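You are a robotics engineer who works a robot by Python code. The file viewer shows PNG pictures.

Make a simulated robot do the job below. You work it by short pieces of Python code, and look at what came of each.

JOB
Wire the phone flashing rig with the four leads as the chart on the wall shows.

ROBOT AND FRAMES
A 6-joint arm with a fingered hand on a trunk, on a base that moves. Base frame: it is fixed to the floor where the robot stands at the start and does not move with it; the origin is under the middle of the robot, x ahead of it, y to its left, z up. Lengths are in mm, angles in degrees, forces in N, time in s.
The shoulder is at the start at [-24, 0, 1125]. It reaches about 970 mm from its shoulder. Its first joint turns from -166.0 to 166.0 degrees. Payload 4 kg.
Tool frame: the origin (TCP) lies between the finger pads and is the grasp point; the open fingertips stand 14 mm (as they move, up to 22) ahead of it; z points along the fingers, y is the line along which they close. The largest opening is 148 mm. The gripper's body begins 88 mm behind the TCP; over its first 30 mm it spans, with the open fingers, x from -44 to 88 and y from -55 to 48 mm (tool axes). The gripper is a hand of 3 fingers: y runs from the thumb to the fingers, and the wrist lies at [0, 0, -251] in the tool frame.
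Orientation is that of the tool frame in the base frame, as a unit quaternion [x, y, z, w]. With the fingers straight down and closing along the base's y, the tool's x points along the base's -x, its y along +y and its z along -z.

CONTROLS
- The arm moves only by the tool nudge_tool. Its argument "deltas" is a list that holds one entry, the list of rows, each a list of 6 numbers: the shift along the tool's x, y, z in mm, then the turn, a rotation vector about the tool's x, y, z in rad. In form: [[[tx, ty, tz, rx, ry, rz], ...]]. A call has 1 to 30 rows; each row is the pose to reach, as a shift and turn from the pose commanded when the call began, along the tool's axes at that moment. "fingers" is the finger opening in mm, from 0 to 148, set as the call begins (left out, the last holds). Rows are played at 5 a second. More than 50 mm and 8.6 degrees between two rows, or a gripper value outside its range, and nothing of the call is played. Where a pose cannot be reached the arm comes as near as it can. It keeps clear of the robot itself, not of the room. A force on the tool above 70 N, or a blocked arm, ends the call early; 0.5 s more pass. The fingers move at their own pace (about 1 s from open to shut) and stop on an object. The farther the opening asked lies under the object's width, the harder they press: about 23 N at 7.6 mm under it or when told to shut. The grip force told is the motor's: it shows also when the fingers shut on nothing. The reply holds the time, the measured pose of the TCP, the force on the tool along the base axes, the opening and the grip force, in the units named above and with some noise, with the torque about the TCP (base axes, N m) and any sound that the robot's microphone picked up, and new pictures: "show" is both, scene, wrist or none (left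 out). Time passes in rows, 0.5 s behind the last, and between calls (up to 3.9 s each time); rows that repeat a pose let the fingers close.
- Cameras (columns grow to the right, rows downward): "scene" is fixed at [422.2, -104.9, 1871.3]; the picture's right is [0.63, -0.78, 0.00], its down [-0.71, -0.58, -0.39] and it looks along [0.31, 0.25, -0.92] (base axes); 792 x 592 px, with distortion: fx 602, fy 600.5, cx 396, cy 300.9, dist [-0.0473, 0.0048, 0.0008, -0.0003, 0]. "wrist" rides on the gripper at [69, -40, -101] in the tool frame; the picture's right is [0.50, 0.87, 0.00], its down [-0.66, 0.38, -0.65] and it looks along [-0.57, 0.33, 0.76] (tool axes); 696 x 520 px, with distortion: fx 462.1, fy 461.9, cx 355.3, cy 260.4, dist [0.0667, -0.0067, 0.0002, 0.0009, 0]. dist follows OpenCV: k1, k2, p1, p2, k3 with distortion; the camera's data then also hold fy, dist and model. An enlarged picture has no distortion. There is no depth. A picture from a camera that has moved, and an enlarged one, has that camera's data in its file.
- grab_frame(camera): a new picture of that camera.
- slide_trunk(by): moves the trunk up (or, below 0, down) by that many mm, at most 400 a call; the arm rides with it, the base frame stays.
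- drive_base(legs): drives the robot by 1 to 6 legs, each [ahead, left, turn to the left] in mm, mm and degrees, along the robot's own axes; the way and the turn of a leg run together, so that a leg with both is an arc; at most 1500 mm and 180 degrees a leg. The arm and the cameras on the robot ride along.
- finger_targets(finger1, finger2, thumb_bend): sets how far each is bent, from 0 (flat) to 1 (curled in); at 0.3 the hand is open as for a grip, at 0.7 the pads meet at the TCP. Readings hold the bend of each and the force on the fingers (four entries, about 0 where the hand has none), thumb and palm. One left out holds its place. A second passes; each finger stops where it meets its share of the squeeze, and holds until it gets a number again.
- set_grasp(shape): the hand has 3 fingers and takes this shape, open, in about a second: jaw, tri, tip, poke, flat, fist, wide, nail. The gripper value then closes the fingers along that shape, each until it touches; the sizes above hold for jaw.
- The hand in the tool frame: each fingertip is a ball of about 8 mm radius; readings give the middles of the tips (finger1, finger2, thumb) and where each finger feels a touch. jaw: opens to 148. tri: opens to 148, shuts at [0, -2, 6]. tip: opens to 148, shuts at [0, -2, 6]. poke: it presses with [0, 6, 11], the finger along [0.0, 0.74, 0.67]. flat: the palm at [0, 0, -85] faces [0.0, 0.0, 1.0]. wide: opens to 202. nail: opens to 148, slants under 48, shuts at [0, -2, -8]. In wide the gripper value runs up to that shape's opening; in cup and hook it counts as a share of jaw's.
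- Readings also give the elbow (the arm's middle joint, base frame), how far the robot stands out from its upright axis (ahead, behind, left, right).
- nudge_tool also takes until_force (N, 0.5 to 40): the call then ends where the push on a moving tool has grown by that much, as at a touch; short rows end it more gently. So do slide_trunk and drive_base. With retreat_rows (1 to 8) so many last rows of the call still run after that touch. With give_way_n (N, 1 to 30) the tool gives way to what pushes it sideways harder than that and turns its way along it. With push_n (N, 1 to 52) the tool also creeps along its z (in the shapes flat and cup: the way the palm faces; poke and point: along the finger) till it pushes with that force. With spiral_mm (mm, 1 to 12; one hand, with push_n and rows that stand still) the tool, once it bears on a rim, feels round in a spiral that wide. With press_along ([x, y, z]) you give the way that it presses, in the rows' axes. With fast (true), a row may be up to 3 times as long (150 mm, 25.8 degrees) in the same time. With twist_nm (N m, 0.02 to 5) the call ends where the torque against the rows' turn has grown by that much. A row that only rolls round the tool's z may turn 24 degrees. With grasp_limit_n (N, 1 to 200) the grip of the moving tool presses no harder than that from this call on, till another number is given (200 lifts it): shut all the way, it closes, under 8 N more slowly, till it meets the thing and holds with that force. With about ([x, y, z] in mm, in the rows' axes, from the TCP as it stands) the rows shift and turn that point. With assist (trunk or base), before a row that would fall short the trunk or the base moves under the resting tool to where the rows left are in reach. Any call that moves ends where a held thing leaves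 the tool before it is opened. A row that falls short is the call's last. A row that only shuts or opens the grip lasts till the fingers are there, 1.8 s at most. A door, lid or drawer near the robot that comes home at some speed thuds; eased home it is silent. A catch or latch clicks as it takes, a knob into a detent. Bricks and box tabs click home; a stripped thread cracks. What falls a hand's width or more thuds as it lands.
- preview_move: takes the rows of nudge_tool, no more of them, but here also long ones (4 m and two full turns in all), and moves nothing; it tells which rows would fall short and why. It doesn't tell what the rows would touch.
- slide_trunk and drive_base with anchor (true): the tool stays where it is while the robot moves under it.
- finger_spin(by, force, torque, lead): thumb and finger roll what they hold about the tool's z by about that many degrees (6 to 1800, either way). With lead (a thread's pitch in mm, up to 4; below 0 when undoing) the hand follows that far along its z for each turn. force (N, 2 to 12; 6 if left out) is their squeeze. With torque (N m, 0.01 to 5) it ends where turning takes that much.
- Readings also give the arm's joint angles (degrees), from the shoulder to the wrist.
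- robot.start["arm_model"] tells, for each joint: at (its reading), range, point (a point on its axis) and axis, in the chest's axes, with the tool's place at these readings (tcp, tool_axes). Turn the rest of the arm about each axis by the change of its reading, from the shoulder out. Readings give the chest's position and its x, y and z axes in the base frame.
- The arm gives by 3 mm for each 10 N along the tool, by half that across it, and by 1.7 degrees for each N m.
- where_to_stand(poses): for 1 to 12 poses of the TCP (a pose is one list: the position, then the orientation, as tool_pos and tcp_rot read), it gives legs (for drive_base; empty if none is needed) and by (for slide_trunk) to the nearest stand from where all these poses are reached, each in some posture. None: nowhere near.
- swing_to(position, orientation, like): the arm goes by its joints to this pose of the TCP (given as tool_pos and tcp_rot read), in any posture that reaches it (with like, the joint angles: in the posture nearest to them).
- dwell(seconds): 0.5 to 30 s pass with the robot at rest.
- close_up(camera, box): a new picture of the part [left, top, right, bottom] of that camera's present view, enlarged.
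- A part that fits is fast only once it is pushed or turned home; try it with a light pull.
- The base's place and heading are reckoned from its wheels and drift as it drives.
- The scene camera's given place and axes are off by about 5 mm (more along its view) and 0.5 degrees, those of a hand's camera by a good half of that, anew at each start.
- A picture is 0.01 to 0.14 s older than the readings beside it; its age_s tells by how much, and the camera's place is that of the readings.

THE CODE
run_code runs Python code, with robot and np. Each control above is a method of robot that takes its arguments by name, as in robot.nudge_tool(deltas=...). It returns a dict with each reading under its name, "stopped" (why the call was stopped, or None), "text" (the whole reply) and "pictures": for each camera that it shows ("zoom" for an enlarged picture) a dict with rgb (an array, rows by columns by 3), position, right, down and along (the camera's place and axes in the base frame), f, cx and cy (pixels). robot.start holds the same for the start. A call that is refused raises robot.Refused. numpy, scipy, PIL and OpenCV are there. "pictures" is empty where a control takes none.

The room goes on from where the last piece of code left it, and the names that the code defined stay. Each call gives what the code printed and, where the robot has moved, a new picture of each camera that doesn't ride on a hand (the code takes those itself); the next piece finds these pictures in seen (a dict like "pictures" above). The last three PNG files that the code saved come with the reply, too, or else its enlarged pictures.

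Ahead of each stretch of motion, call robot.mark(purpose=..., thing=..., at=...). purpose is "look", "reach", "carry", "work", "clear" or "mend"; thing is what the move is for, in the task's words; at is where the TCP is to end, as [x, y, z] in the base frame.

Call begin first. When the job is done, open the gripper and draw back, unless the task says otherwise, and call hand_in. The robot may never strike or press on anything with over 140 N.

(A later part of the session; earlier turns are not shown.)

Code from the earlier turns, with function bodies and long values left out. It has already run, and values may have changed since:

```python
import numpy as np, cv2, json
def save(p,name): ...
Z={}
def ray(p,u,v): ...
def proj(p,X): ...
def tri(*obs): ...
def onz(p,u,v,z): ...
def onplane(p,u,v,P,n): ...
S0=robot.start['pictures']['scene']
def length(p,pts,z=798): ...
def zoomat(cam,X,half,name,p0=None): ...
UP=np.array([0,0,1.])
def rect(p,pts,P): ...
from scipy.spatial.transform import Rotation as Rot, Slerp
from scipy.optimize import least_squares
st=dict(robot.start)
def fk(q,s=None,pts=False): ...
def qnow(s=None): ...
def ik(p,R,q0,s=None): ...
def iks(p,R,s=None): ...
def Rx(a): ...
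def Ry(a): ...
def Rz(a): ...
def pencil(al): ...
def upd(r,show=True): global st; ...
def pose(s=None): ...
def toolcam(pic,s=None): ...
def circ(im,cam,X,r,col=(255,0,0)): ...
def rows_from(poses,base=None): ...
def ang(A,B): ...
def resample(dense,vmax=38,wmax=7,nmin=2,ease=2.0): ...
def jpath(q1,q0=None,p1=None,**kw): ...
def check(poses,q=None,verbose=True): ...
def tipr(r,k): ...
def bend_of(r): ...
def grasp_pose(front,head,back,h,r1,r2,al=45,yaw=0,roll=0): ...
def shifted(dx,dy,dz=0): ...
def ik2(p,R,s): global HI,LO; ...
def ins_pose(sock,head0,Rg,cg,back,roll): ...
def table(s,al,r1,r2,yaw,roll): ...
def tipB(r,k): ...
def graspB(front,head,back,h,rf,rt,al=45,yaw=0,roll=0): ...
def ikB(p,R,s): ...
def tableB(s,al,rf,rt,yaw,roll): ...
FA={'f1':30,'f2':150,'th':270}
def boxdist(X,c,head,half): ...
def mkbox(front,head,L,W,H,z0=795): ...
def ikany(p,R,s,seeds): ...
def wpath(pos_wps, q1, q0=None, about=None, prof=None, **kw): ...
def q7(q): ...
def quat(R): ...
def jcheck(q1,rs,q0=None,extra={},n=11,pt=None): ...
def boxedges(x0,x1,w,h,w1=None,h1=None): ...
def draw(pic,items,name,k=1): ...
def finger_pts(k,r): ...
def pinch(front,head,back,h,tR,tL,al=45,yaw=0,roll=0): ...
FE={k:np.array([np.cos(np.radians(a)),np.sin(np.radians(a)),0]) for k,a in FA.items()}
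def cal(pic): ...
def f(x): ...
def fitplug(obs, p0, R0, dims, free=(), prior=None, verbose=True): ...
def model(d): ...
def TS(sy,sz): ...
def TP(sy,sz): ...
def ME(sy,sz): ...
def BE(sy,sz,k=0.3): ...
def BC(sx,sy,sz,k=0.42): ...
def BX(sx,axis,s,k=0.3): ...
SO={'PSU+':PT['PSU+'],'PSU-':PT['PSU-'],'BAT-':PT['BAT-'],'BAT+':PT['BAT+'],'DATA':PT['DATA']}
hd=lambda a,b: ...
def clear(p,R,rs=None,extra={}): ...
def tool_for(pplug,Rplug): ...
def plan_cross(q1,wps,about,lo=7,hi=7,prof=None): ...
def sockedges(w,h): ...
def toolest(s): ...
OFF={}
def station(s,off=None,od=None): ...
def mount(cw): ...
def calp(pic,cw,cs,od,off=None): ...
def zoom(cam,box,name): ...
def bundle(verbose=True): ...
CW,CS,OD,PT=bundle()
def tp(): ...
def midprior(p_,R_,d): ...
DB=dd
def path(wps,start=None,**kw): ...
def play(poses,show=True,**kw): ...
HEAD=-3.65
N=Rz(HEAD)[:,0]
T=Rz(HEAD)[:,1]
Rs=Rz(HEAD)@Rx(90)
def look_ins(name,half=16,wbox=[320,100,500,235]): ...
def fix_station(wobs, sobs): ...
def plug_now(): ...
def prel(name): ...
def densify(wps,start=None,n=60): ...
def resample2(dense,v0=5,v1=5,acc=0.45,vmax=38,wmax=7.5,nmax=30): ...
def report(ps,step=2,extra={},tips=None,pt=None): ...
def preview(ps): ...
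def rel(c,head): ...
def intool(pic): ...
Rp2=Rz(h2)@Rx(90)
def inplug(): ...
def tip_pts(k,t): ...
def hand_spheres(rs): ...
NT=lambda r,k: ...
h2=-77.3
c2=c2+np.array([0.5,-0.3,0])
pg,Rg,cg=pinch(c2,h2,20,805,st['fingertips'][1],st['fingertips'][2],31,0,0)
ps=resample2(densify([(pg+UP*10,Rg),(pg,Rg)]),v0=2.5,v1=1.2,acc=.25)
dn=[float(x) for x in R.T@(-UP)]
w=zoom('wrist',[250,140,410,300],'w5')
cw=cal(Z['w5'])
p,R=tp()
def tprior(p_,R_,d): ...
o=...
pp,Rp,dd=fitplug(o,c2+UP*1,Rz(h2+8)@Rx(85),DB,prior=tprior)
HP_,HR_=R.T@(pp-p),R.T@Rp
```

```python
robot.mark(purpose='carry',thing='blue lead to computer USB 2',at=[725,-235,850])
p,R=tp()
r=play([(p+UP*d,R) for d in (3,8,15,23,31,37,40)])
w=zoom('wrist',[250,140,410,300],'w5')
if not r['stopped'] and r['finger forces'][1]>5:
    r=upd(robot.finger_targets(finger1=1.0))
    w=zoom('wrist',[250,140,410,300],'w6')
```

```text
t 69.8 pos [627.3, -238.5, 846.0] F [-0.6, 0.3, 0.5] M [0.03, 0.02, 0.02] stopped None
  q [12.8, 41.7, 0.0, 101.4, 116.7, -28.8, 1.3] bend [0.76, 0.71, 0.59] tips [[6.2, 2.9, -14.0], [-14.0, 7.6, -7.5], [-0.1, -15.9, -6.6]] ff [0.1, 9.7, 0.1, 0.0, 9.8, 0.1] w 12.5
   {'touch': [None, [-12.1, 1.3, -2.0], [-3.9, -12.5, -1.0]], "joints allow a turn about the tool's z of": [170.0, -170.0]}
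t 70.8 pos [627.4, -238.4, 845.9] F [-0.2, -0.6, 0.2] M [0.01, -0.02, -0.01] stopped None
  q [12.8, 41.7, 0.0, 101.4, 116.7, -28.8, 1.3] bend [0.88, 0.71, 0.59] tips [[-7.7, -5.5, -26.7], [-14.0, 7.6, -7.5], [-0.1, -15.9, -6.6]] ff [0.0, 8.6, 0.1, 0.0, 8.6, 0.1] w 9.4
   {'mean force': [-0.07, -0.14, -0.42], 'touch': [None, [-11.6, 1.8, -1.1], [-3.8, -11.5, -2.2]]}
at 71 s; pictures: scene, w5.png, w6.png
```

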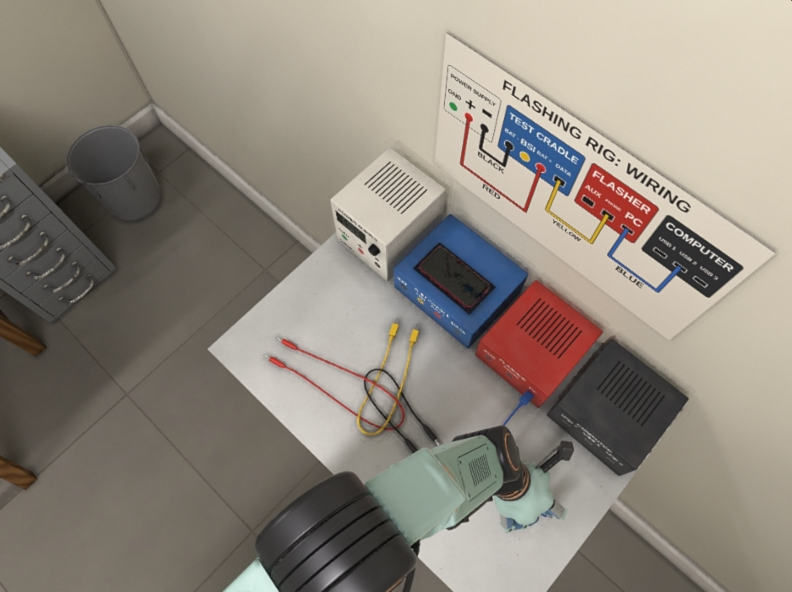

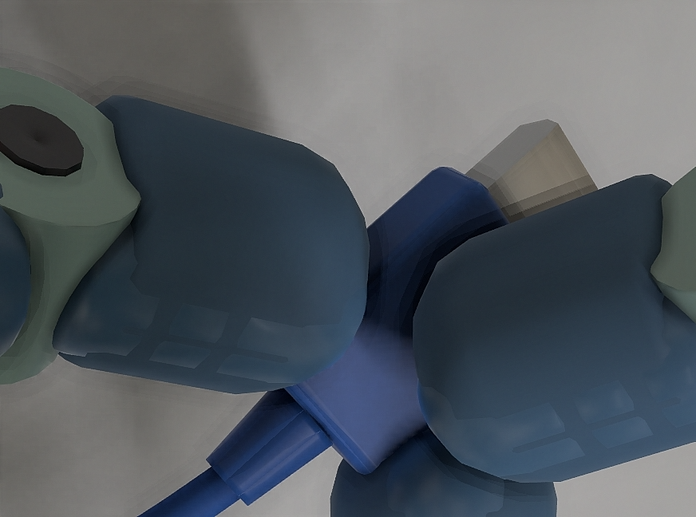

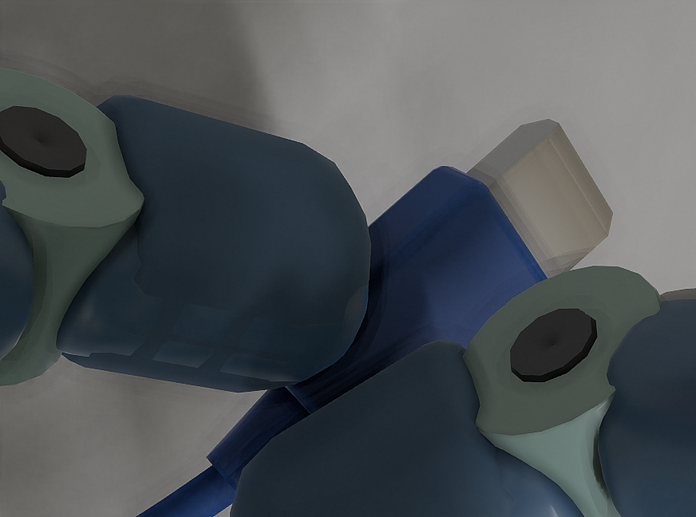

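```python
cw=cal(Z['w6']); p,R=tp()
o=[(cw,'pt',TP(1,-1),(556,122),.2),(cw,'pt',TP(1,1),(612,215),.2),(cw,'pt',TS(1,1),(609,236),.2),(cw,'pt',TS(-1,-1),(524,124),.2),(cw,'pt',TP(-1,-1),(549,119),.3),(cw,'ln',ME(1,-1),(490,184),.15),(cw,'ln',ME(-1,-1),(467,172),.15),(cw,'ln',ME(1,1),(570,269),.15),
(cw,'ln',BX(1,'z',1),(490,190),.15),(cw,'ln',BX(1,'z',1),(547,276),.15),(cw,'ln',BE(-1,-1),(432,172),.2),(cw,'ln',BE(-1,-1),(372,225),.2),
(cw,'ln',BX(-1,'z',1),(300,395),.4),(cw,'ln',lambda d:((-d['L'],0,0),(-d['L']-10,0,0)),(228,481),.4),(cw,'pt',lambda d:(-d['L']-10,0,0),(228,481),.4)]
pp,Rp,dd=fitplug(o,p+R@HP_,R@HR_,DB,prior=tprior)
draw(cw,[(model(DB),pp,Rp)],'o.png')
HP_,HR_=R.T@(pp-p),R.T@Rp; inplug()
tk=[[-18.5,-10,-45.9]]+st['fingertips'][1:]
for d in (12,8.7,4.3,0):
    pi,Ri=tool_for(SO['USB2']-N*d,Rs); print(d,clear(pi,Ri,tk),ikany(pi,Ri,st,[[20,50,100,0,-20,40],[20,50,100,0,20,40],[20,50,100,100,20,-40]]))
```

```text
res [ 2.3  1.3  0.7 -1.  -0.5  0.5 -1.5 -0.2 -0.5  0.1  0.1  0.3 -1.1  0.3
 -0.1 -1.4 -1.4  1.2  0.4 -1.   1.5 -1.8] 
sd [0.3 0.2 0.6 1.3 0.6 1. ] 
p [ 628.6 -247.1  843.6] yaw,pitch,roll [-76.6   0.6  91.5] {}
tips [[-30.9, 19.6, -1.5], [-19.9, 3.8, 13.0], [-19.1, 3.2, -14.3]] touch [[-17.3, -2.1, 6.8], [-17.7, -1.1, -8.6]] tool z [0.52, -0.85, 0.0]
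12 {'table': [(36.1, 'thdist1.0'), (36.7, 'f2dist1.0'), (36.7, 'thmid1.0'), (37.0, 'f2mid1.0')], 'comp': (6.5, 'f1prox1.0')} [([23, 48, 88, 62, 14, -17], 0), ([23, 48, 88, 62, 14, -17], 0), ([23, 48, 88, 62, 14, -17], 0)]
8.7 {'table': [(36.1, 'thdist1.0'), (36.7, 'f2dist1.0'), (36.7, 'thmid1.0'), (37.0, 'f2mid1.0')], 'comp': (3.5, 'f1prox1.0')} [([23, 48, 87, 60, 14, -15], 0), ([23, 48, 87, 60, 14, -15], 0), ([23, 48, 87, 60, 14, -15], 0)]
4.3 {'table': [(36.1, 'thdist1.0'), (36.7, 'f2dist1.0'), (36.7, 'thmid1.0'), (37.0, 'f2mid1.0')], 'comp': (-0.3, 'f1prox1.0')} [([23, 49, 86, 58, 15, -12], 0), ([23, 49, 86, 58, 15, -12], 0), ([23, 49, 86, 58, 15, -12], 0)]
0 {'table': [(36.1, 'thdist1.0'), (36.7, 'f2dist1.0'), (36.7, 'thmid1.0'), (37.0, 'f2mid1.0')], 'comp': (-3.3, 'f1prox1.0')} [([23, 49, 85, 56, 15, -10], 0), ([23, 49, 85, 56, 15, -10], 0), ([23, 49, 85, 56, 15, -10], 0)]
at 71 s; pictures: o.png
```

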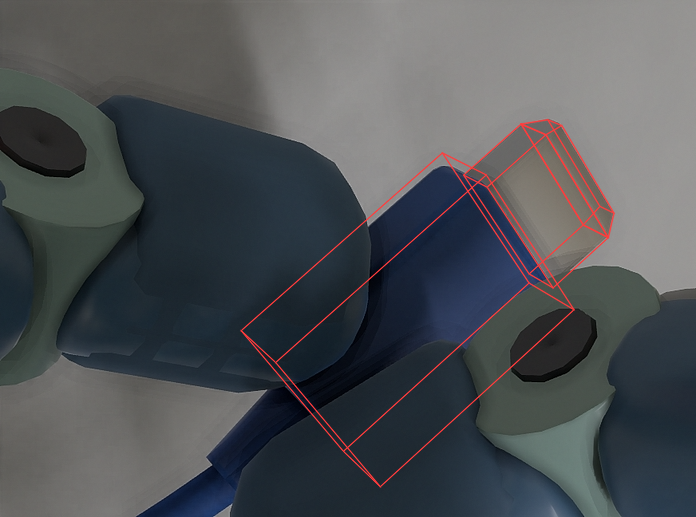

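```python
Rs3=Rz(HEAD)@Ry(-3)@Rx(90)
pa,Ra=tool_for(SO['USB2']-N*30+UP*3,Rs3); qa,e=ik(pa,Ra,np.array([23,48,88,62,14,-17.])); print(qa,e)
dense,Q=wpath([[675,-250,858]],qa,about=HP_)
ps=resample2(dense,v0=8,v1=6); report(ps,2,tips=tk,pt=HP_); preview(ps)
```

```text
[ 24.4  45.8  94.4  92.   13.9 -47.3] 9.324191731909987e-05
0 [ 632. -248.  845.] [ 13.  41. 102. 116. -28.  -0.] 0 (39.8, 'f2mid1.0') {}
2 [ 643. -249.  850.] [ 14.  40. 103. 113. -23.  -5.] 0 (45.6, 'f2dist1.0') {}
4 [ 663. -250.  857.] [ 17.  39. 103. 108. -15. -15.] 0 (52.2, 'f2dist1.0') {}
6 [ 685. -250.  858.] [ 20.  40. 102. 103.  -6. -25.] 0 (52.7, 'f2mid1.0') {}
8 [ 707. -246.  855.] [ 22.  42. 100.  98.   3. -35.] 0 (49.2, 'f2mid1.0') {}
10 [ 726. -240.  849.] [ 24.  44.  97.  94.  10. -43.] 0 (43.2, 'f2mid1.0') {}
12 [ 735. -237.  846.] [ 24.  45.  95.  92.  13. -46.] 0 (39.2, 'thdist1.0') {}
13 [ 737. -236.  845.] [ 24.  46.  94.  92.  14. -47.] 0 (38.0, 'thdist1.0') {}
14 every row is in reach
at 71 s; pictures: scene
```

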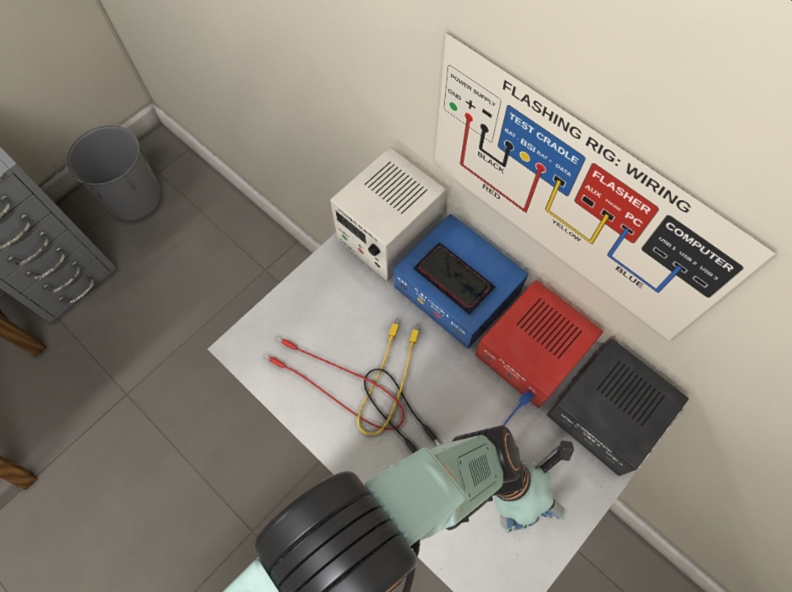

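```python
r=play(ps)
W=robot.grab_frame(camera='wrist')['pictures']['wrist']; save(W,'w.png')
look_ins('USB2',22,[300,60,520,280])
```

```text
t 74.0 pos [727.8, -234.2, 846.7] F [-0.1, -0.4, -1.4] M [-0.03, 0.04, 0.0] stopped None
  q [24.5, 45.8, 0.0, 94.4, 91.9, 14.2, -47.4] bend [0.89, 0.71, 0.59] tips [[-8.4, -5.0, -28.9], [-14.0, 7.6, -7.5], [-0.1, -15.9, -6.6]] ff [0.0, 8.5, 0.0, 0.0, 8.6, 0.1] w 11.2
   {'touch': [None, [-11.9, 3.1, -0.9], [-4.5, -10.3, -2.8]], "joints allow a turn about the tool's z of": [220.0, -120.0]}
plug rel. socket (fwd,left,up) [-30.4   0.3   3.4] [-3.4 -3.1 90.2]
at 74 s; pictures: scene, si.png, o.png, o2.png
```

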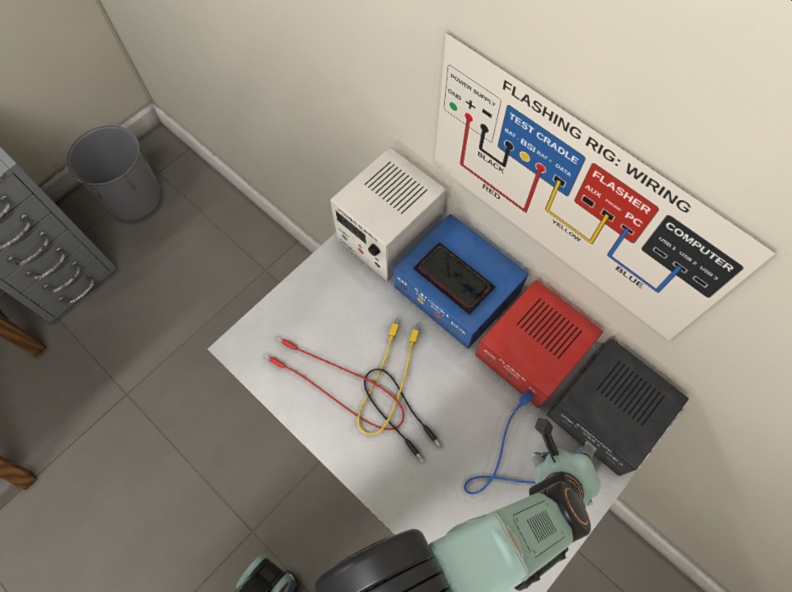

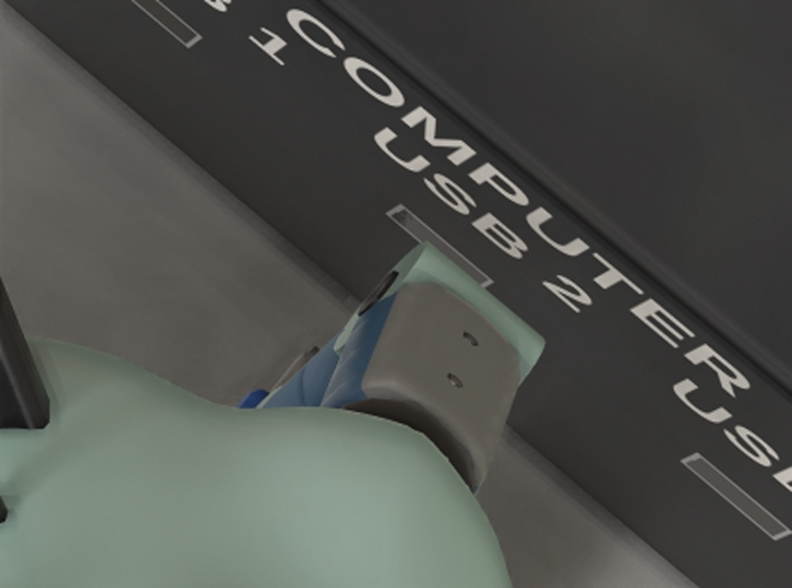

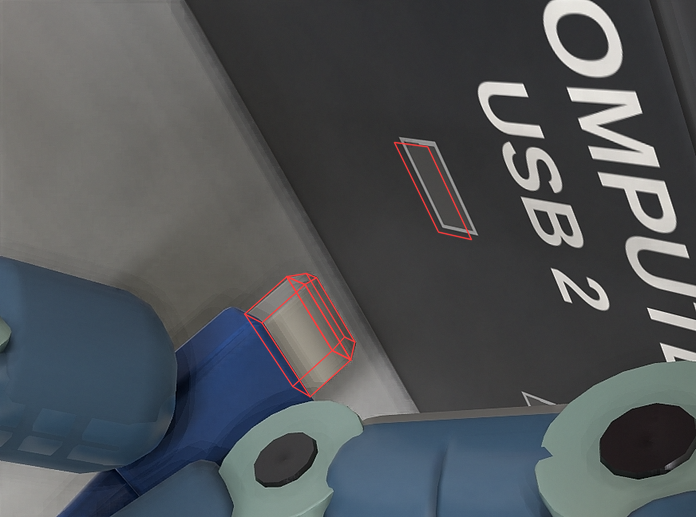

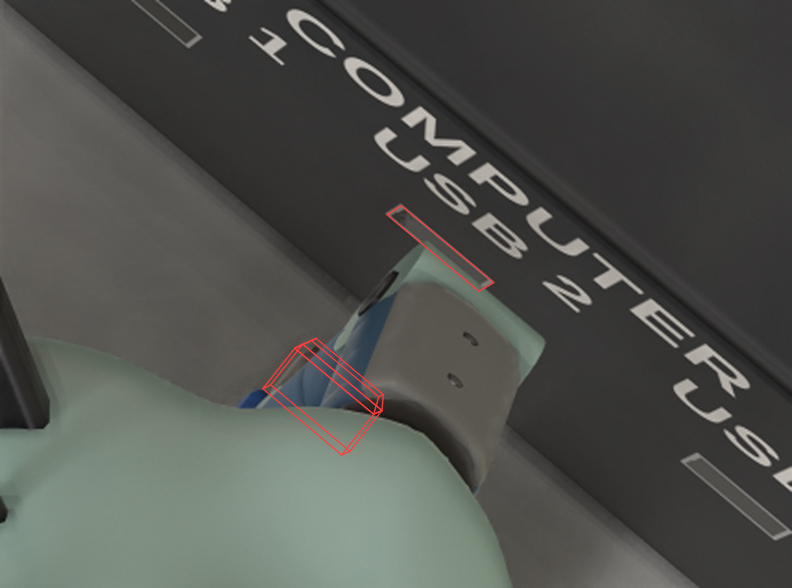

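```python
r=upd(robot.finger_targets(finger1=1.0))
look_ins('USB2',22,[300,60,520,280])
```

```text
t 74.9 pos [727.8, -234.0, 846.3] F [-1.3, 0.3, -0.4] M [-0.01, -0.02, 0.03] stopped None
  q [24.5, 45.8, 0.0, 94.4, 92.0, 14.2, -47.5] bend [0.99, 0.71, 0.59] tips [[-16.9, -9.5, -43.8], [-14.0, 7.6, -7.5], [-0.1, -15.9, -6.6]] ff [0.0, 8.6, 0.0, 0.0, 8.5, 0.0] w 26.3
   {'mean force': [0.12, 0.1, -0.35], 'touch': [None, [-12.4, 1.5, -0.8], [-3.7, -10.6, -2.5]]}
plug rel. socket (fwd,left,up) [-30.3   0.4   3.1] [-3.4 -3.1 90.1]
at 75 s; pictures: scene, si.png, o.png, o2.png
```

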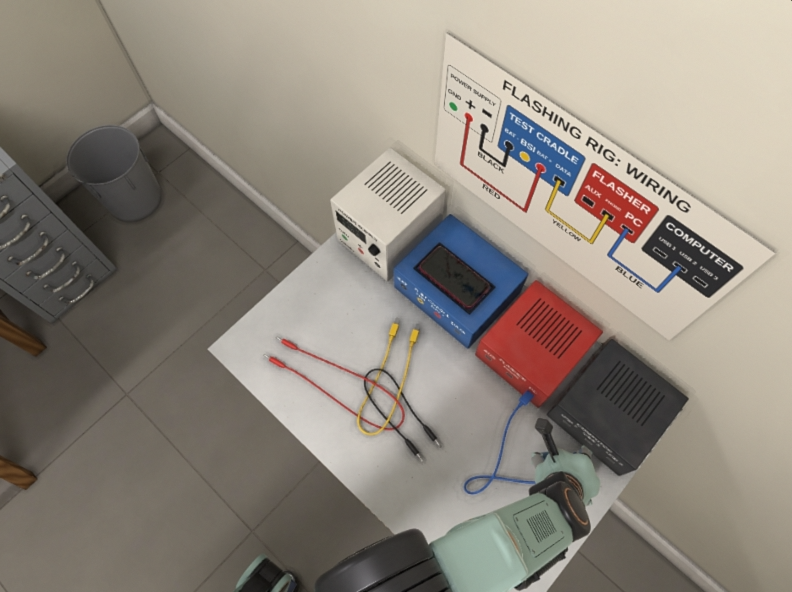

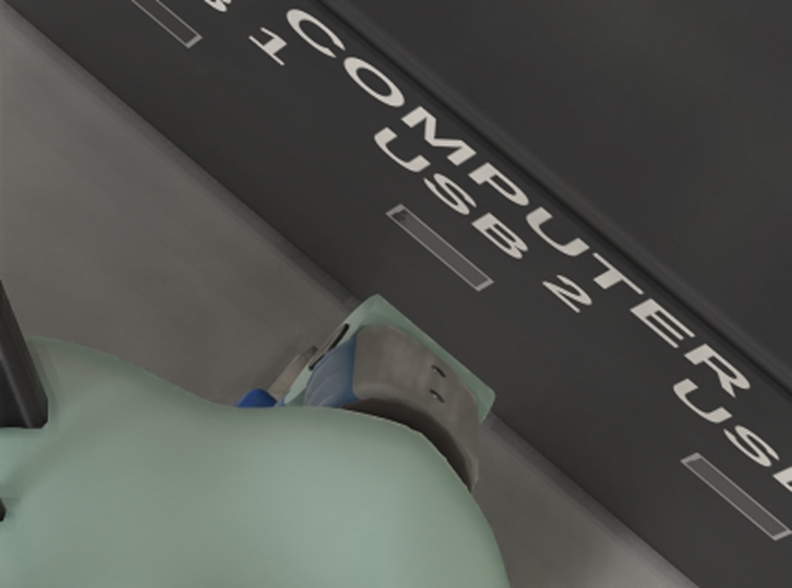

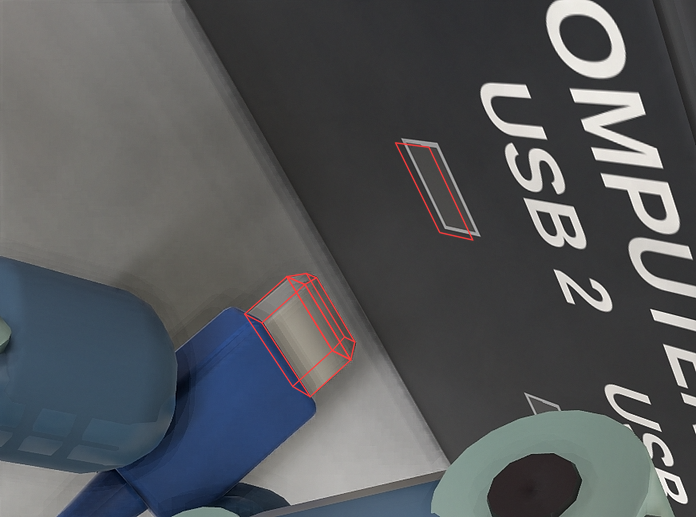

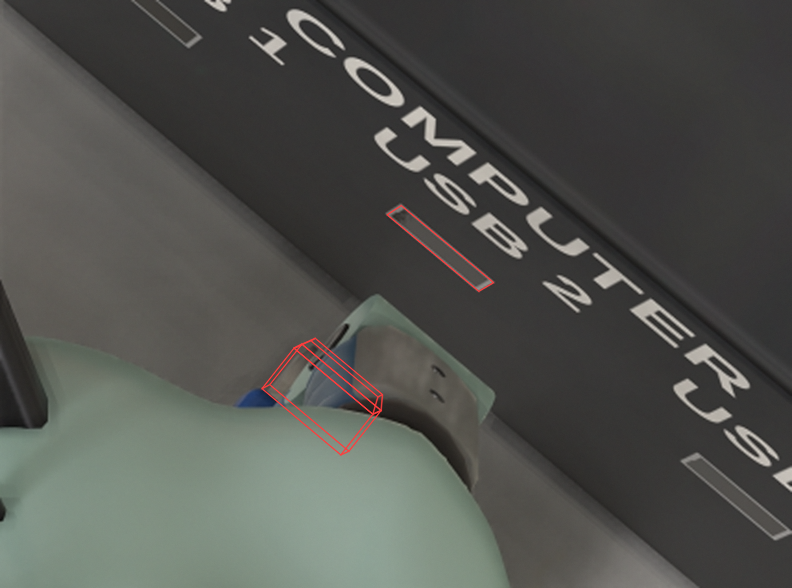

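```python
def joint_fit(wobs,sobs,sockobs,dims,tp_w=0.7,sg_st=1.0):
    global HP_,HR_
    key=st['time']; hp0,hr0=HP_.copy(),HR_.copy()
    def resid(c,t,g,uv,sg,p,R):
        if t=='pt':
            X=p+R@np.array(g(dims),float); z=(X-c['position'])@c['along']; return list((proj(c,X)-uv)*z/c['f']/sg)
        a,b=[p+R@np.array(q,float) for q in g(dims)]; z=(a-c['position'])@c['along']; A_,B_=proj(c,a),proj(c,b); n=(B_-A_)/np.linalg.norm(B_-A_)
        return [(n[0]*(uv[1]-A_[1])-n[1]*(uv[0]-A_[0]))*z/c['f']/sg]
    def f(x):
        off={key:np.r_[x[:3],0,0,0]}; res=list(x[:3]/sg_st); p,R=station(st,off)
        hp=hp0+x[3:6]; hr=hr0@Rot.from_rotvec(np.radians(x[6:9])).as_matrix(); res+=list(x[3:6]/4)+list(x[6:9]/10)
        for pic,t,g,uv,sg in wobs: res+=resid(intool(pic),t,g,uv,sg,hp,hr)
        for pic,t,g,uv,sg in sobs: res+=resid(cal(pic),t,g,uv,sg,p+R@hp,R@hr)
        for pic,X,uv in sockobs:
            c=calp(pic,CW,CS,OD,off); d=(X-c['position'])@c['along']; res+=list((proj(c,X)-uv)*d/c['f']/0.15)
        if tp_w:
            t=np.array([x_ for x_ in st['touch'] if x_][:2]); u=(t[0]-t[1])/np.linalg.norm(t[0]-t[1]); k=1+np.argmax(np.abs(hr.T@u)[1:])
            res.append((hr.T@(t.mean(0)-hp))[k]/tp_w)
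        return np.array(res)
    s=least_squares(f,np.zeros(9)); x=s.x; OFF[key]=np.r_[x[:3],0,0,0]; HP_=hp0+x[3:6]; HR_=hr0@Rot.from_rotvec(np.radians(x[6:9])).as_matrix()
    print('x',x.round(1),'sd',np.sqrt(np.diag(np.linalg.inv(s.jac.T@s.jac))).round(1),'\nres',s.fun[9:].round(1))
wo=[(Z['w6'],)+a[1:] for a in o]+[(Z['wi'],'ln',BE(1,1),(312,415),.15),(Z['wi'],'ln',BE(1,1),(210,505),.15)]
so=[(Z['si'],'ln',ME(1,-1),(272,388),.3),(Z['si'],'ln',ME(1,-1),(298,353),.3),(Z['si'],'pt',BC(1,1,-1),(256,389),.35)]
joint_fit(wo,so,[(Z['wi'],SO['USB2'],(441,187))],DB); prel('USB2'); inplug()
def tipat(name,d,Rp,m): return tool_for(SO[name]+N*d-Rp[:,0]*m,Rp)
r=play(resample2(densify([tipat('USB2',-12,Rs3,8.75),tipat('USB2',-4,Rs3,8.75)]),v0=4,v1=3))
look_ins('USB2',22,[320,110,480,270])
```

```text
x [-1.1  0.2 -0.1 -0.7  0.5  1.4  0.6  0.5  1.9] sd [0.3 0.3 0.5 0.3 0.2 0.5 1.3 0.6 0.9] 
res [ 2.3  1.7  0.6 -1.4 -0.8  0.1 -1.1 -0.2 -0.3  0.2  0.1  0.4 -0.  -0.6
 -0.5 -1.5 -1.8  1.6 -0.7 -0.8 -0.1  1.1  1.6  0.2 -0.3  0.4 -0.8  0.2
 -0.1 -1.9]
plug rel. socket (fwd,left,up) [-31.   -0.2   1.7] [-3.  -5.  90.7]
tips [[-47.7, 31.8, -1.9], [-20.3, 6.0, 12.1], [-19.3, 5.0, -15.2]] touch [[-18.3, -0.8, 6.1], [-17.7, 1.3, -8.8]] tool z [0.5, -0.87, 0.02]
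t 76.0 pos [746.6, -235.5, 843.1] F [-0.4, 1.5, -0.1] M [0.0, 0.01, 0.01] stopped None
  q [23.1, 47.7, 0.0, 89.3, 71.2, 12.2, -25.0] bend [1.0, 0.71, 0.59] tips [[-18.3, -9.8, -44.8], [-14.0, 7.6, -7.5], [-0.1, -15.9, -6.6]] ff [0.0, 8.5, 0.0, 0.0, 8.6, 0.0] w 27.4
   {'touch': [None, [-12.3, 2.0, -1.2], [-3.5, -10.4, -1.6]], "joints allow a turn about the tool's z of": [200.0, -150.0]}
plug rel. socket (fwd,left,up) [-11.7  -0.5  -1.3] [-4.  -3.1 89.8]
at 76 s; pictures: scene, si.png, o.png, o2.png
```

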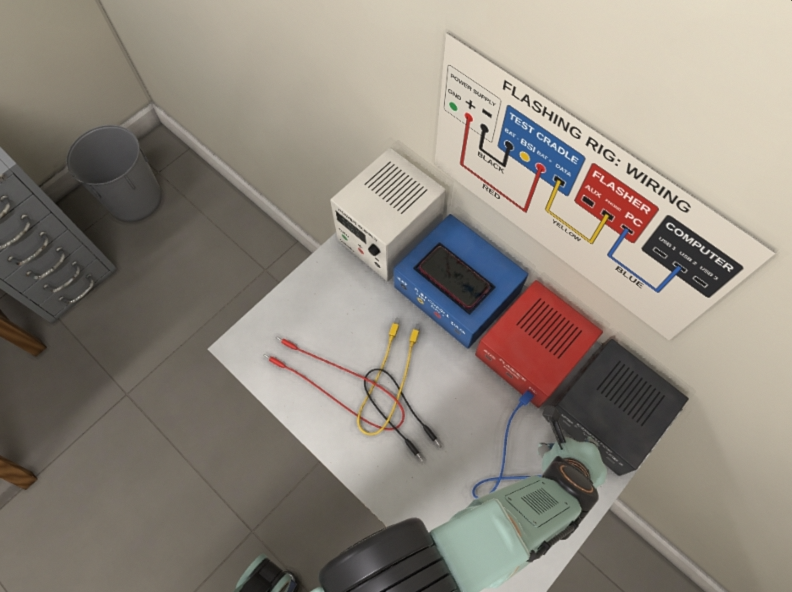

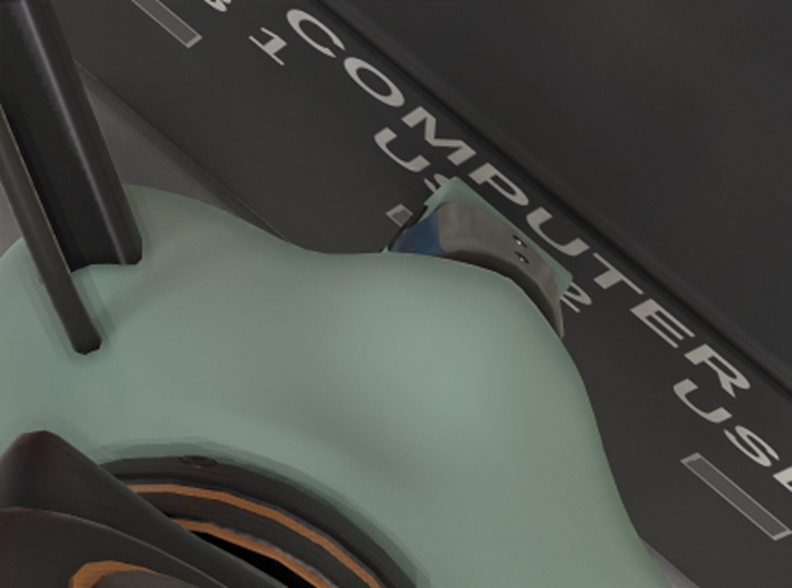

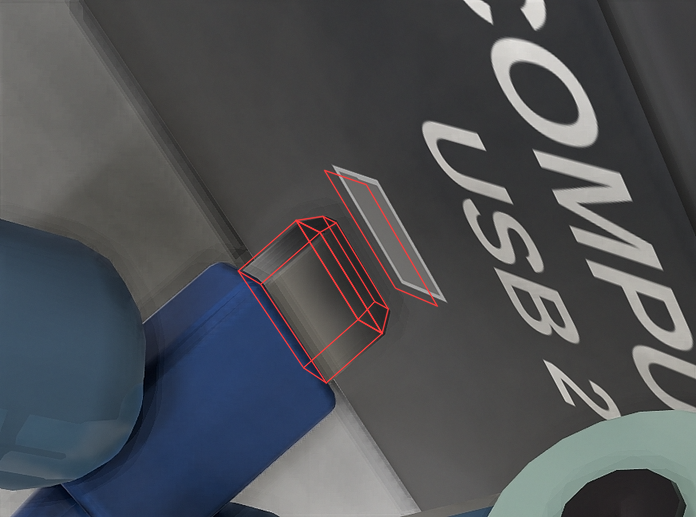

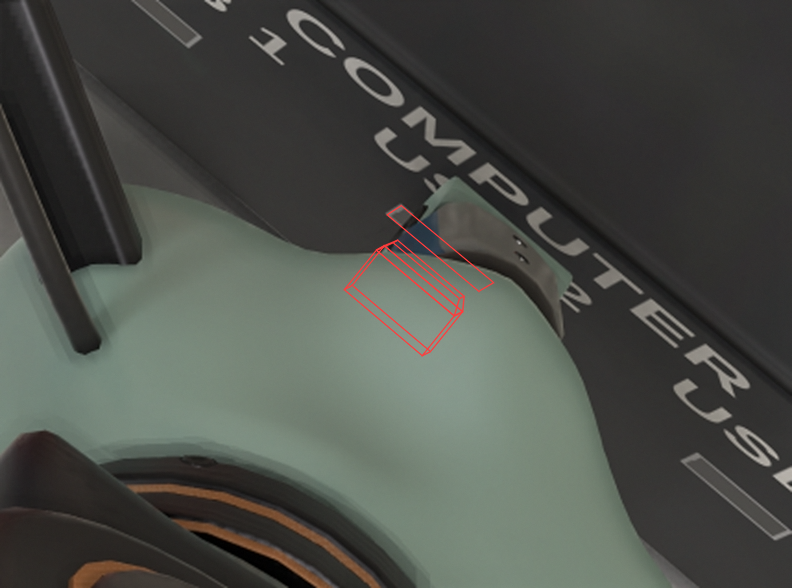

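```python
def fix_station(wobs,sobs,mean=None,sg=1.0):
    key=st['time']; OFF.pop(key,None); m0_=np.zeros(3) if mean is None else (mean-tp()[0])*0.7
    def f(x):
        off={key:np.r_[x,0,0,0]}; res=list((x-m0_)/sg); p,R=station(st,off)
        for pic,X,uv in wobs:
            c=calp(pic,CW,CS,OD,off); d=(X-c['position'])@c['along']; res+=list((proj(c,X)-uv)*d/c['f']/0.15)
        for pic,x_,uv in sobs:
            c=cal(pic); X=p+R@x_; d=(X-c['position'])@c['along']; res+=list((proj(c,X)-uv)*d/c['f']/0.25)
        return np.array(res)
    s=least_squares(f,np.zeros(3)); OFF[key]=np.r_[s.x,0,0,0]; print('station offset',s.x.round(2).tolist(),s.fun.round(1))
fix_station([(Z['wi'],SO['USB2'],(390,232))],[],mean=tipat('USB2',-4,Rs3,8.75)[0],sg=.6); prel('USB2')
for a in (3,5,7,9):
    Rp=Rz(HEAD)@Ry(-a)@Rx(90); print(a,[clear(*tool_for(SO['USB2']-N*(d+18)+Rp[:,0]*18,Rp)).get('comp') for d in (8,4.3,2,0)])
robot.mark(purpose='work',thing='blue plug into computer USB 2',at=[float(x) for x in tool_for(SO['USB2'],Rs3)[0]])
ps=[tipat('USB2',d,Rs3,8.75) for d in [-2.5,-1,0.3,1.5,2.7,4,5]]
r=play(ps,until_force=5)
look_ins('USB2',22,[320,110,480,270])
```

```text
station offset [-1.13, 0.45, 0.38] [-0.6  0.2 -0.4 -0.2  0.1]
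plug rel. socket (fwd,left,up) [-12.8  -0.1  -0.9] [-4.  -3.1 89.8]
3 [(5.2, 'f1prox1.0'), (2.2, 'f1prox1.0'), (0.6, 'f1prox1.0'), (-0.7, 'f1prox1.0')]
5 [(7.1, 'f1prox1.0'), (4.0, 'f1prox1.0'), (2.2, 'f1prox1.0'), (0.8, 'f1prox1.0')]
7 [(8.9, 'f1prox1.0'), (5.7, 'f1prox1.0'), (3.9, 'f1prox1.0'), (2.4, 'f1prox1.0')]
9 [(10.8, 'f1prox1.0'), (7.5, 'f1prox1.0'), (5.6, 'f1prox1.0'), (4.0, 'f1prox1.0')]
t 78.2 pos [753.9, -236.8, 844.0] F [0.0, 0.1, 1.9] M [-0.02, -0.01, -0.01] stopped stopped in row 7: the force on the tool changed by as much as was asked; the commanded pose now lies on the row's line, as far along as the tool got
  q [23.0, 48.5, 0.0, 87.0, 64.3, 13.3, -18.3] bend [1.0, 0.7, 0.59] tips [[-18.3, -9.8, -44.8], [-14.9, 8.0, -6.6], [-0.1, -15.9, -6.6]] ff [0.0, 8.6, 0.0, 0.0, 8.9, 0.0] w 27.4
   {'touch': [None, [-12.4, 2.8, -1.9], [-4.0, -12.0, -0.8]], "joints allow a turn about the tool's z of": [190.0, -150.0], 'stopped in row 7': "the force on the tool changed by as much as was asked; the commanded pose now lies on the row's line, as far along as the tool got"}
plug rel. socket (fwd,left,up) [-4.3 -0.9 -0.5] [-3.4 -2.8 90.1]
at 78 s; pictures: scene, si.png, o.png, o2.png
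```

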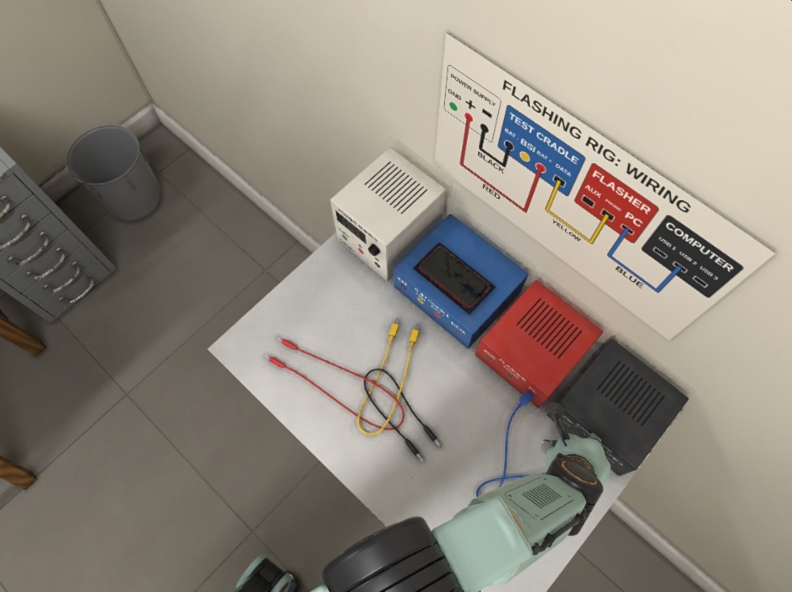

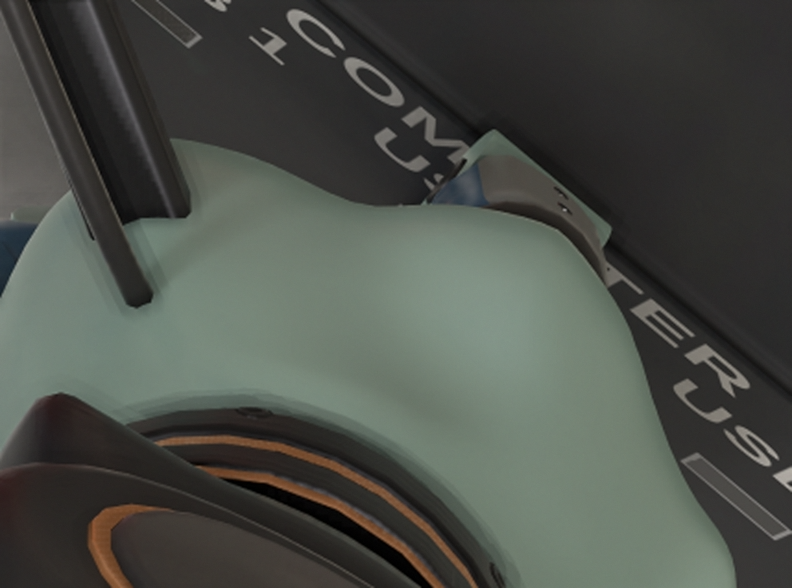

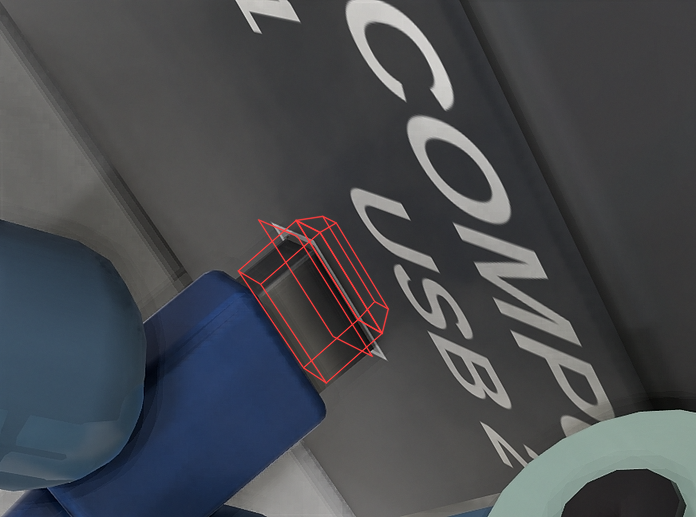

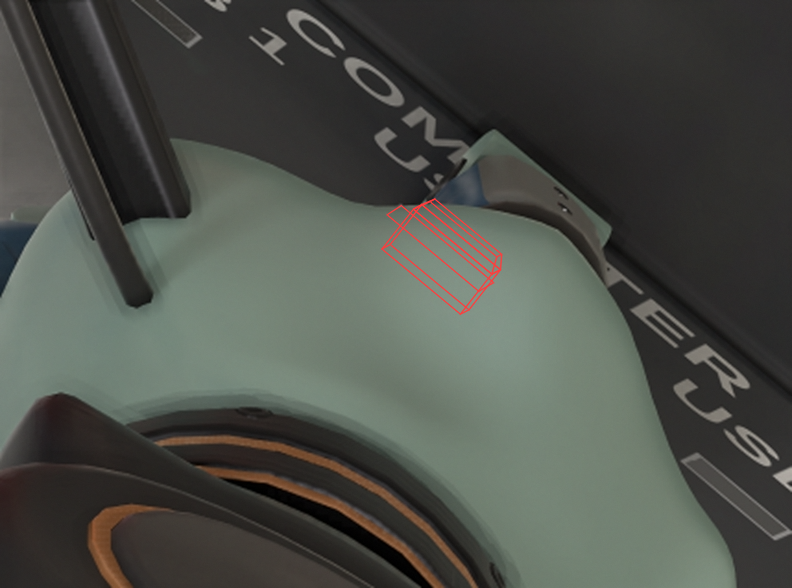

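```python
p,R=tp(); cl=HP_+HR_@np.array([-18,0,0]); C=p+R@cl
ps=[]
for d,a,u in [(0.5,2,.6),(1.5,4,1.1),(2.7,5.5,1.3),(4,6,1.3),(5.3,6,1.3),(6.6,6,1.3),(7.8,6,1.3),(9,6,1.3),(10,6,1.3)]:
    Rn=Rot.from_rotvec(-T*np.radians(a)).as_matrix()@R; ps.append((C+N*d+UP*u-Rn@cl,Rn))
r=play(ps,until_force=14)
look_ins('USB2',22,[320,110,480,270])
```

```text
t 80.4 pos [761.8, -236.5, 847.3] F [-4.8, 0.5, 0.6] M [0.02, 0.01, -0.02] stopped None
  q [23.3, 48.7, 0.0, 89.7, 101.7, 13.7, -55.4] bend [1.0, 0.7, 0.59] tips [[-18.3, -9.8, -44.8], [-16.3, 6.9, -7.7], [-0.1, -15.9, -6.6]] ff [0.0, 8.5, 0.1, 0.1, 9.2, 0.0] w 27.3
   {'touch': [None, [-13.8, 1.1, -1.2], [-3.4, -11.5, 0.2]], "joints allow a turn about the tool's z of": [230.0, -120.0]}
plug rel. socket (fwd,left,up) [ 3.8 -0.5  3.4] [-3.7 -8.7 90. ]
at 80 s; pictures: scene, si.png, o.png, o2.png
```

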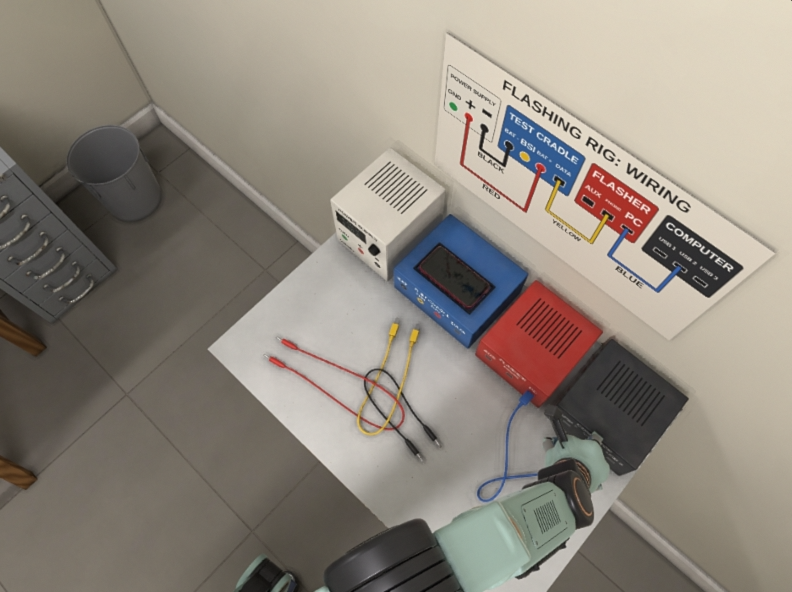

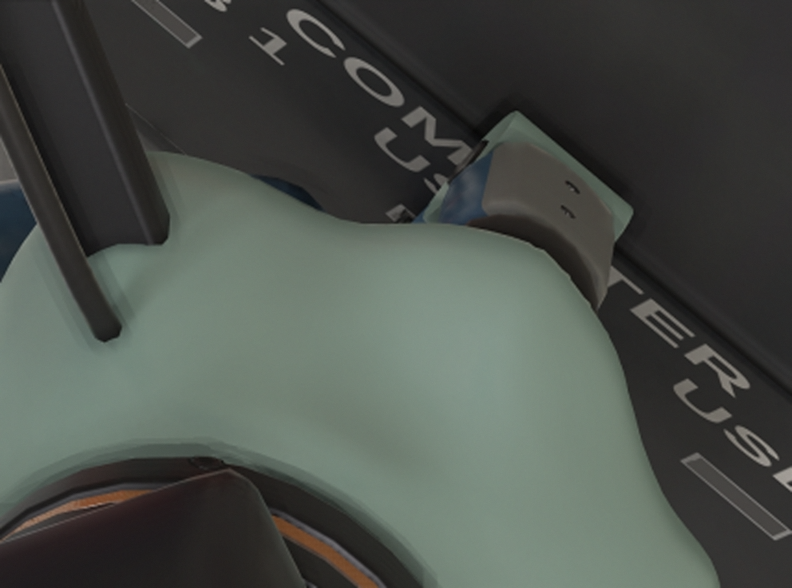

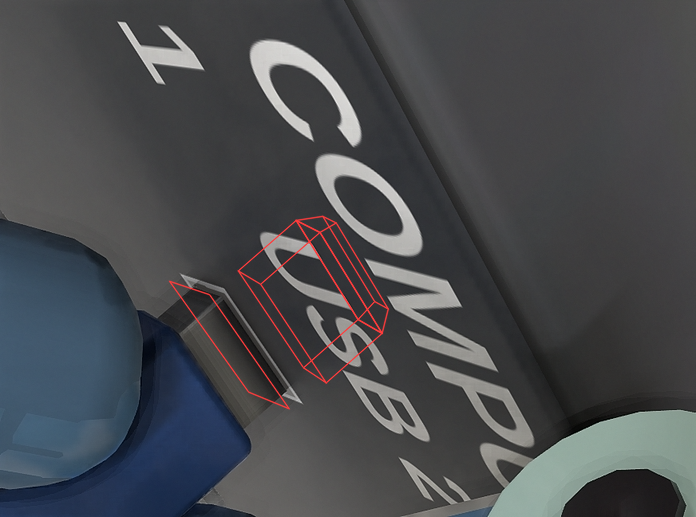

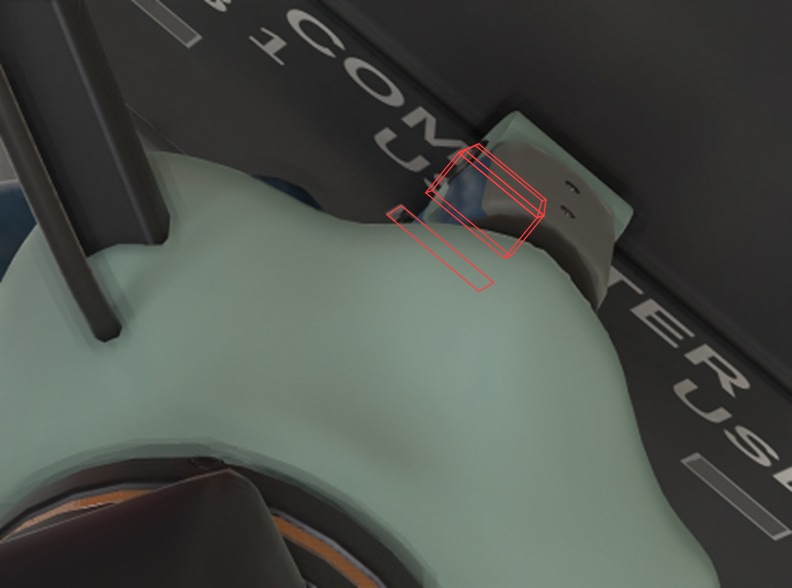

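```python
fix_station([(Z['wi'],SO['USB2'],(241,339))],[],sg=1.0)
p,R=tp(); cw=cal(Z['wi'])
o=[(cw,'ln',BX(1,'z',1),(178,338),.2),(cw,'ln',BX(1,'z',1),(245,432),.2),(cw,'ln',BE(1,1),(247,456),.2),(cw,'ln',BE(1,1),(185,515),.2),(cw,'ln',ME(1,1),(250,428),.2),(cw,'ln',ME(1,1),(281,402),.2),(cw,'ln',ME(-1,-1),(160,315),.3),(cw,'ln',ME(-1,-1),(190,290),.3),(cw,'ln',ME(1,-1),(185,332),.3),(cw,'ln',ME(1,-1),(220,298),.3)]
def sprior(p_,R_,d):
    a=R_[:,0]; m=p_+a*((SO['USB2']-p_)@N)/(a@N)-SO['USB2']; return [m@T/0.3,m[2]/0.3,(Rot.from_matrix(R_).as_euler('ZYX',degrees=True)[2]-90)/3]
pp,Rp,_=fitplug(o,SO['USB2']-N*4.5,Rs,DB,prior=sprior); print(Rz(-HEAD)@(pp-SO['USB2']))
draw(cw,[(model(DB),pp,Rp)],'o.png'); HP_,HR_=R.T@(pp-p),R.T@Rp; inplug()
def nailpts(k,t):
    P=tip_pts(k,t); a=P[3]-P[2]; a/=np.linalg.norm(a); l=np.cross(UP,FE[k]); b=np.cross(a,l); b*=np.sign(b[2]); return [P[3]+8*a+6*b+s*5.5*l for s in(1,-1)]
def srel(x,name='USB2'): return (Rz(-HEAD)@(p+R@np.array(x)-SO[name])).round(1).tolist()
print(clear(p,R))
for k,t in [('f2',st['fingertips'][1]),('th',st['fingertips'][2]),('f2',tipB(26.5,'f2')),('th',[0,-23,-1])]: print(k,srel(t),[srel(x) for x in nailpts(k,t)])
```

```text
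station offset [-1.03, 0.17, -0.45] [-1.   0.2 -0.4 -0.1  0.1]
res [-0.   0.   1.7 -0.4  0.9  1.  -0.4 -0.4  0.9 -0.1 -0.6  0.4  0.2] 
sd [0.3 0.2 0.3 1.7 1.4 2.5] 
p [ 762.3 -237.8  840.9] yaw,pitch,roll [ -4.1 -10.1  90.7] {}
[-4.7 -0.1 -0.7]
tips [[-40.6, 35.4, -1.4], [-14.2, 7.9, 12.8], [-11.2, 7.5, -15.0]] touch [[-11.7, 1.7, 6.7], [-8.6, 1.4, -9.4]] tool z [0.48, -0.88, 0.02]
{'table': [(36.3, 'f2mid1.0'), (36.7, 'thmid1.0'), (37.3, 'f2dist0.8'), (37.8, 'thdist0.0')], 'comp': (1.8, 'f1prox1.0')}
f2 [-20.1, -13.0, 4.4] [[-16.5, -5.8, -3.8], [-9.1, -11.4, 2.2]]
th [-17.0, 14.9, 4.9] [[-6.0, 13.1, 2.7], [-13.5, 7.6, -3.2]]
f2 [-13.7, -22.0, -7.8] [[-10.7, -18.1, -18.1], [-3.3, -23.7, -12.1]]
th [-16.2, 21.0, -1.7] [[-5.3, 20.8, -5.2], [-12.8, 15.3, -11.0]]
at 80 s; pictures: o.png
```

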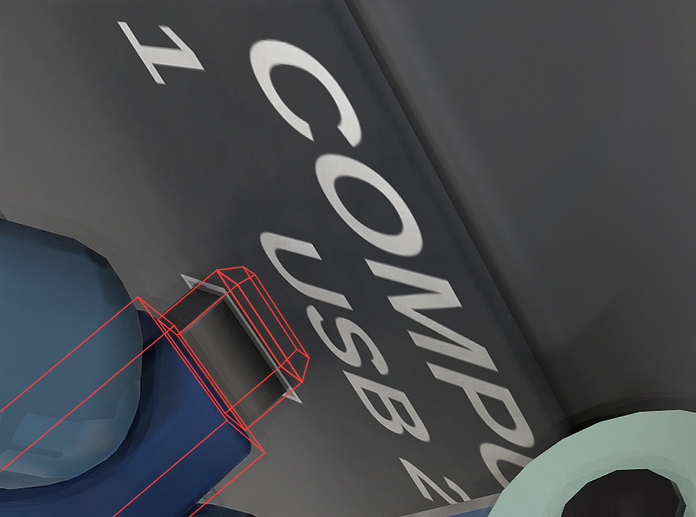

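```python
robot.mark(purpose='mend',thing='blue plug half in USB 2: push it home from behind',at=[745,-236,852])
p,R=tp()
r=play([(p+UP*u-N*b,R) for u,b in [(1,.2),(2,.5),(2.8,.8),(2.8,.8),(2.8,.8)]],grasp_limit_n=2)
look_ins('USB2',22,[300,130,460,290])
```

```text
t 81.7 pos [762.0, -237.5, 849.0] F [-2.4, 0.1, -0.8] M [0.0, 0.05, -0.03] stopped None
  q [23.4, 48.4, 0.0, 89.7, 100.9, 13.8, -54.6] bend [1.0, 0.7, 0.59] tips [[-18.3, -9.8, -44.8], [-16.3, 6.9, -7.7], [0.5, -17.2, -6.5]] ff [0.0, 2.6, 0.0, 0.0, 2.6, 0.0] w 27.2
   {'mean force': [-1.95, 0.61, -0.5], 'touch': [None, [-13.6, 0.4, -1.6], [-5.1, -11.8, -0.9]], "joints allow a turn about the tool's z of": [230.0, -120.0]}
plug rel. socket (fwd,left,up) [-3.  -1.1  1.4] [ -4.  -10.2  90.7]
at 82 s; pictures: scene, si.png, o.png, o2.png
```

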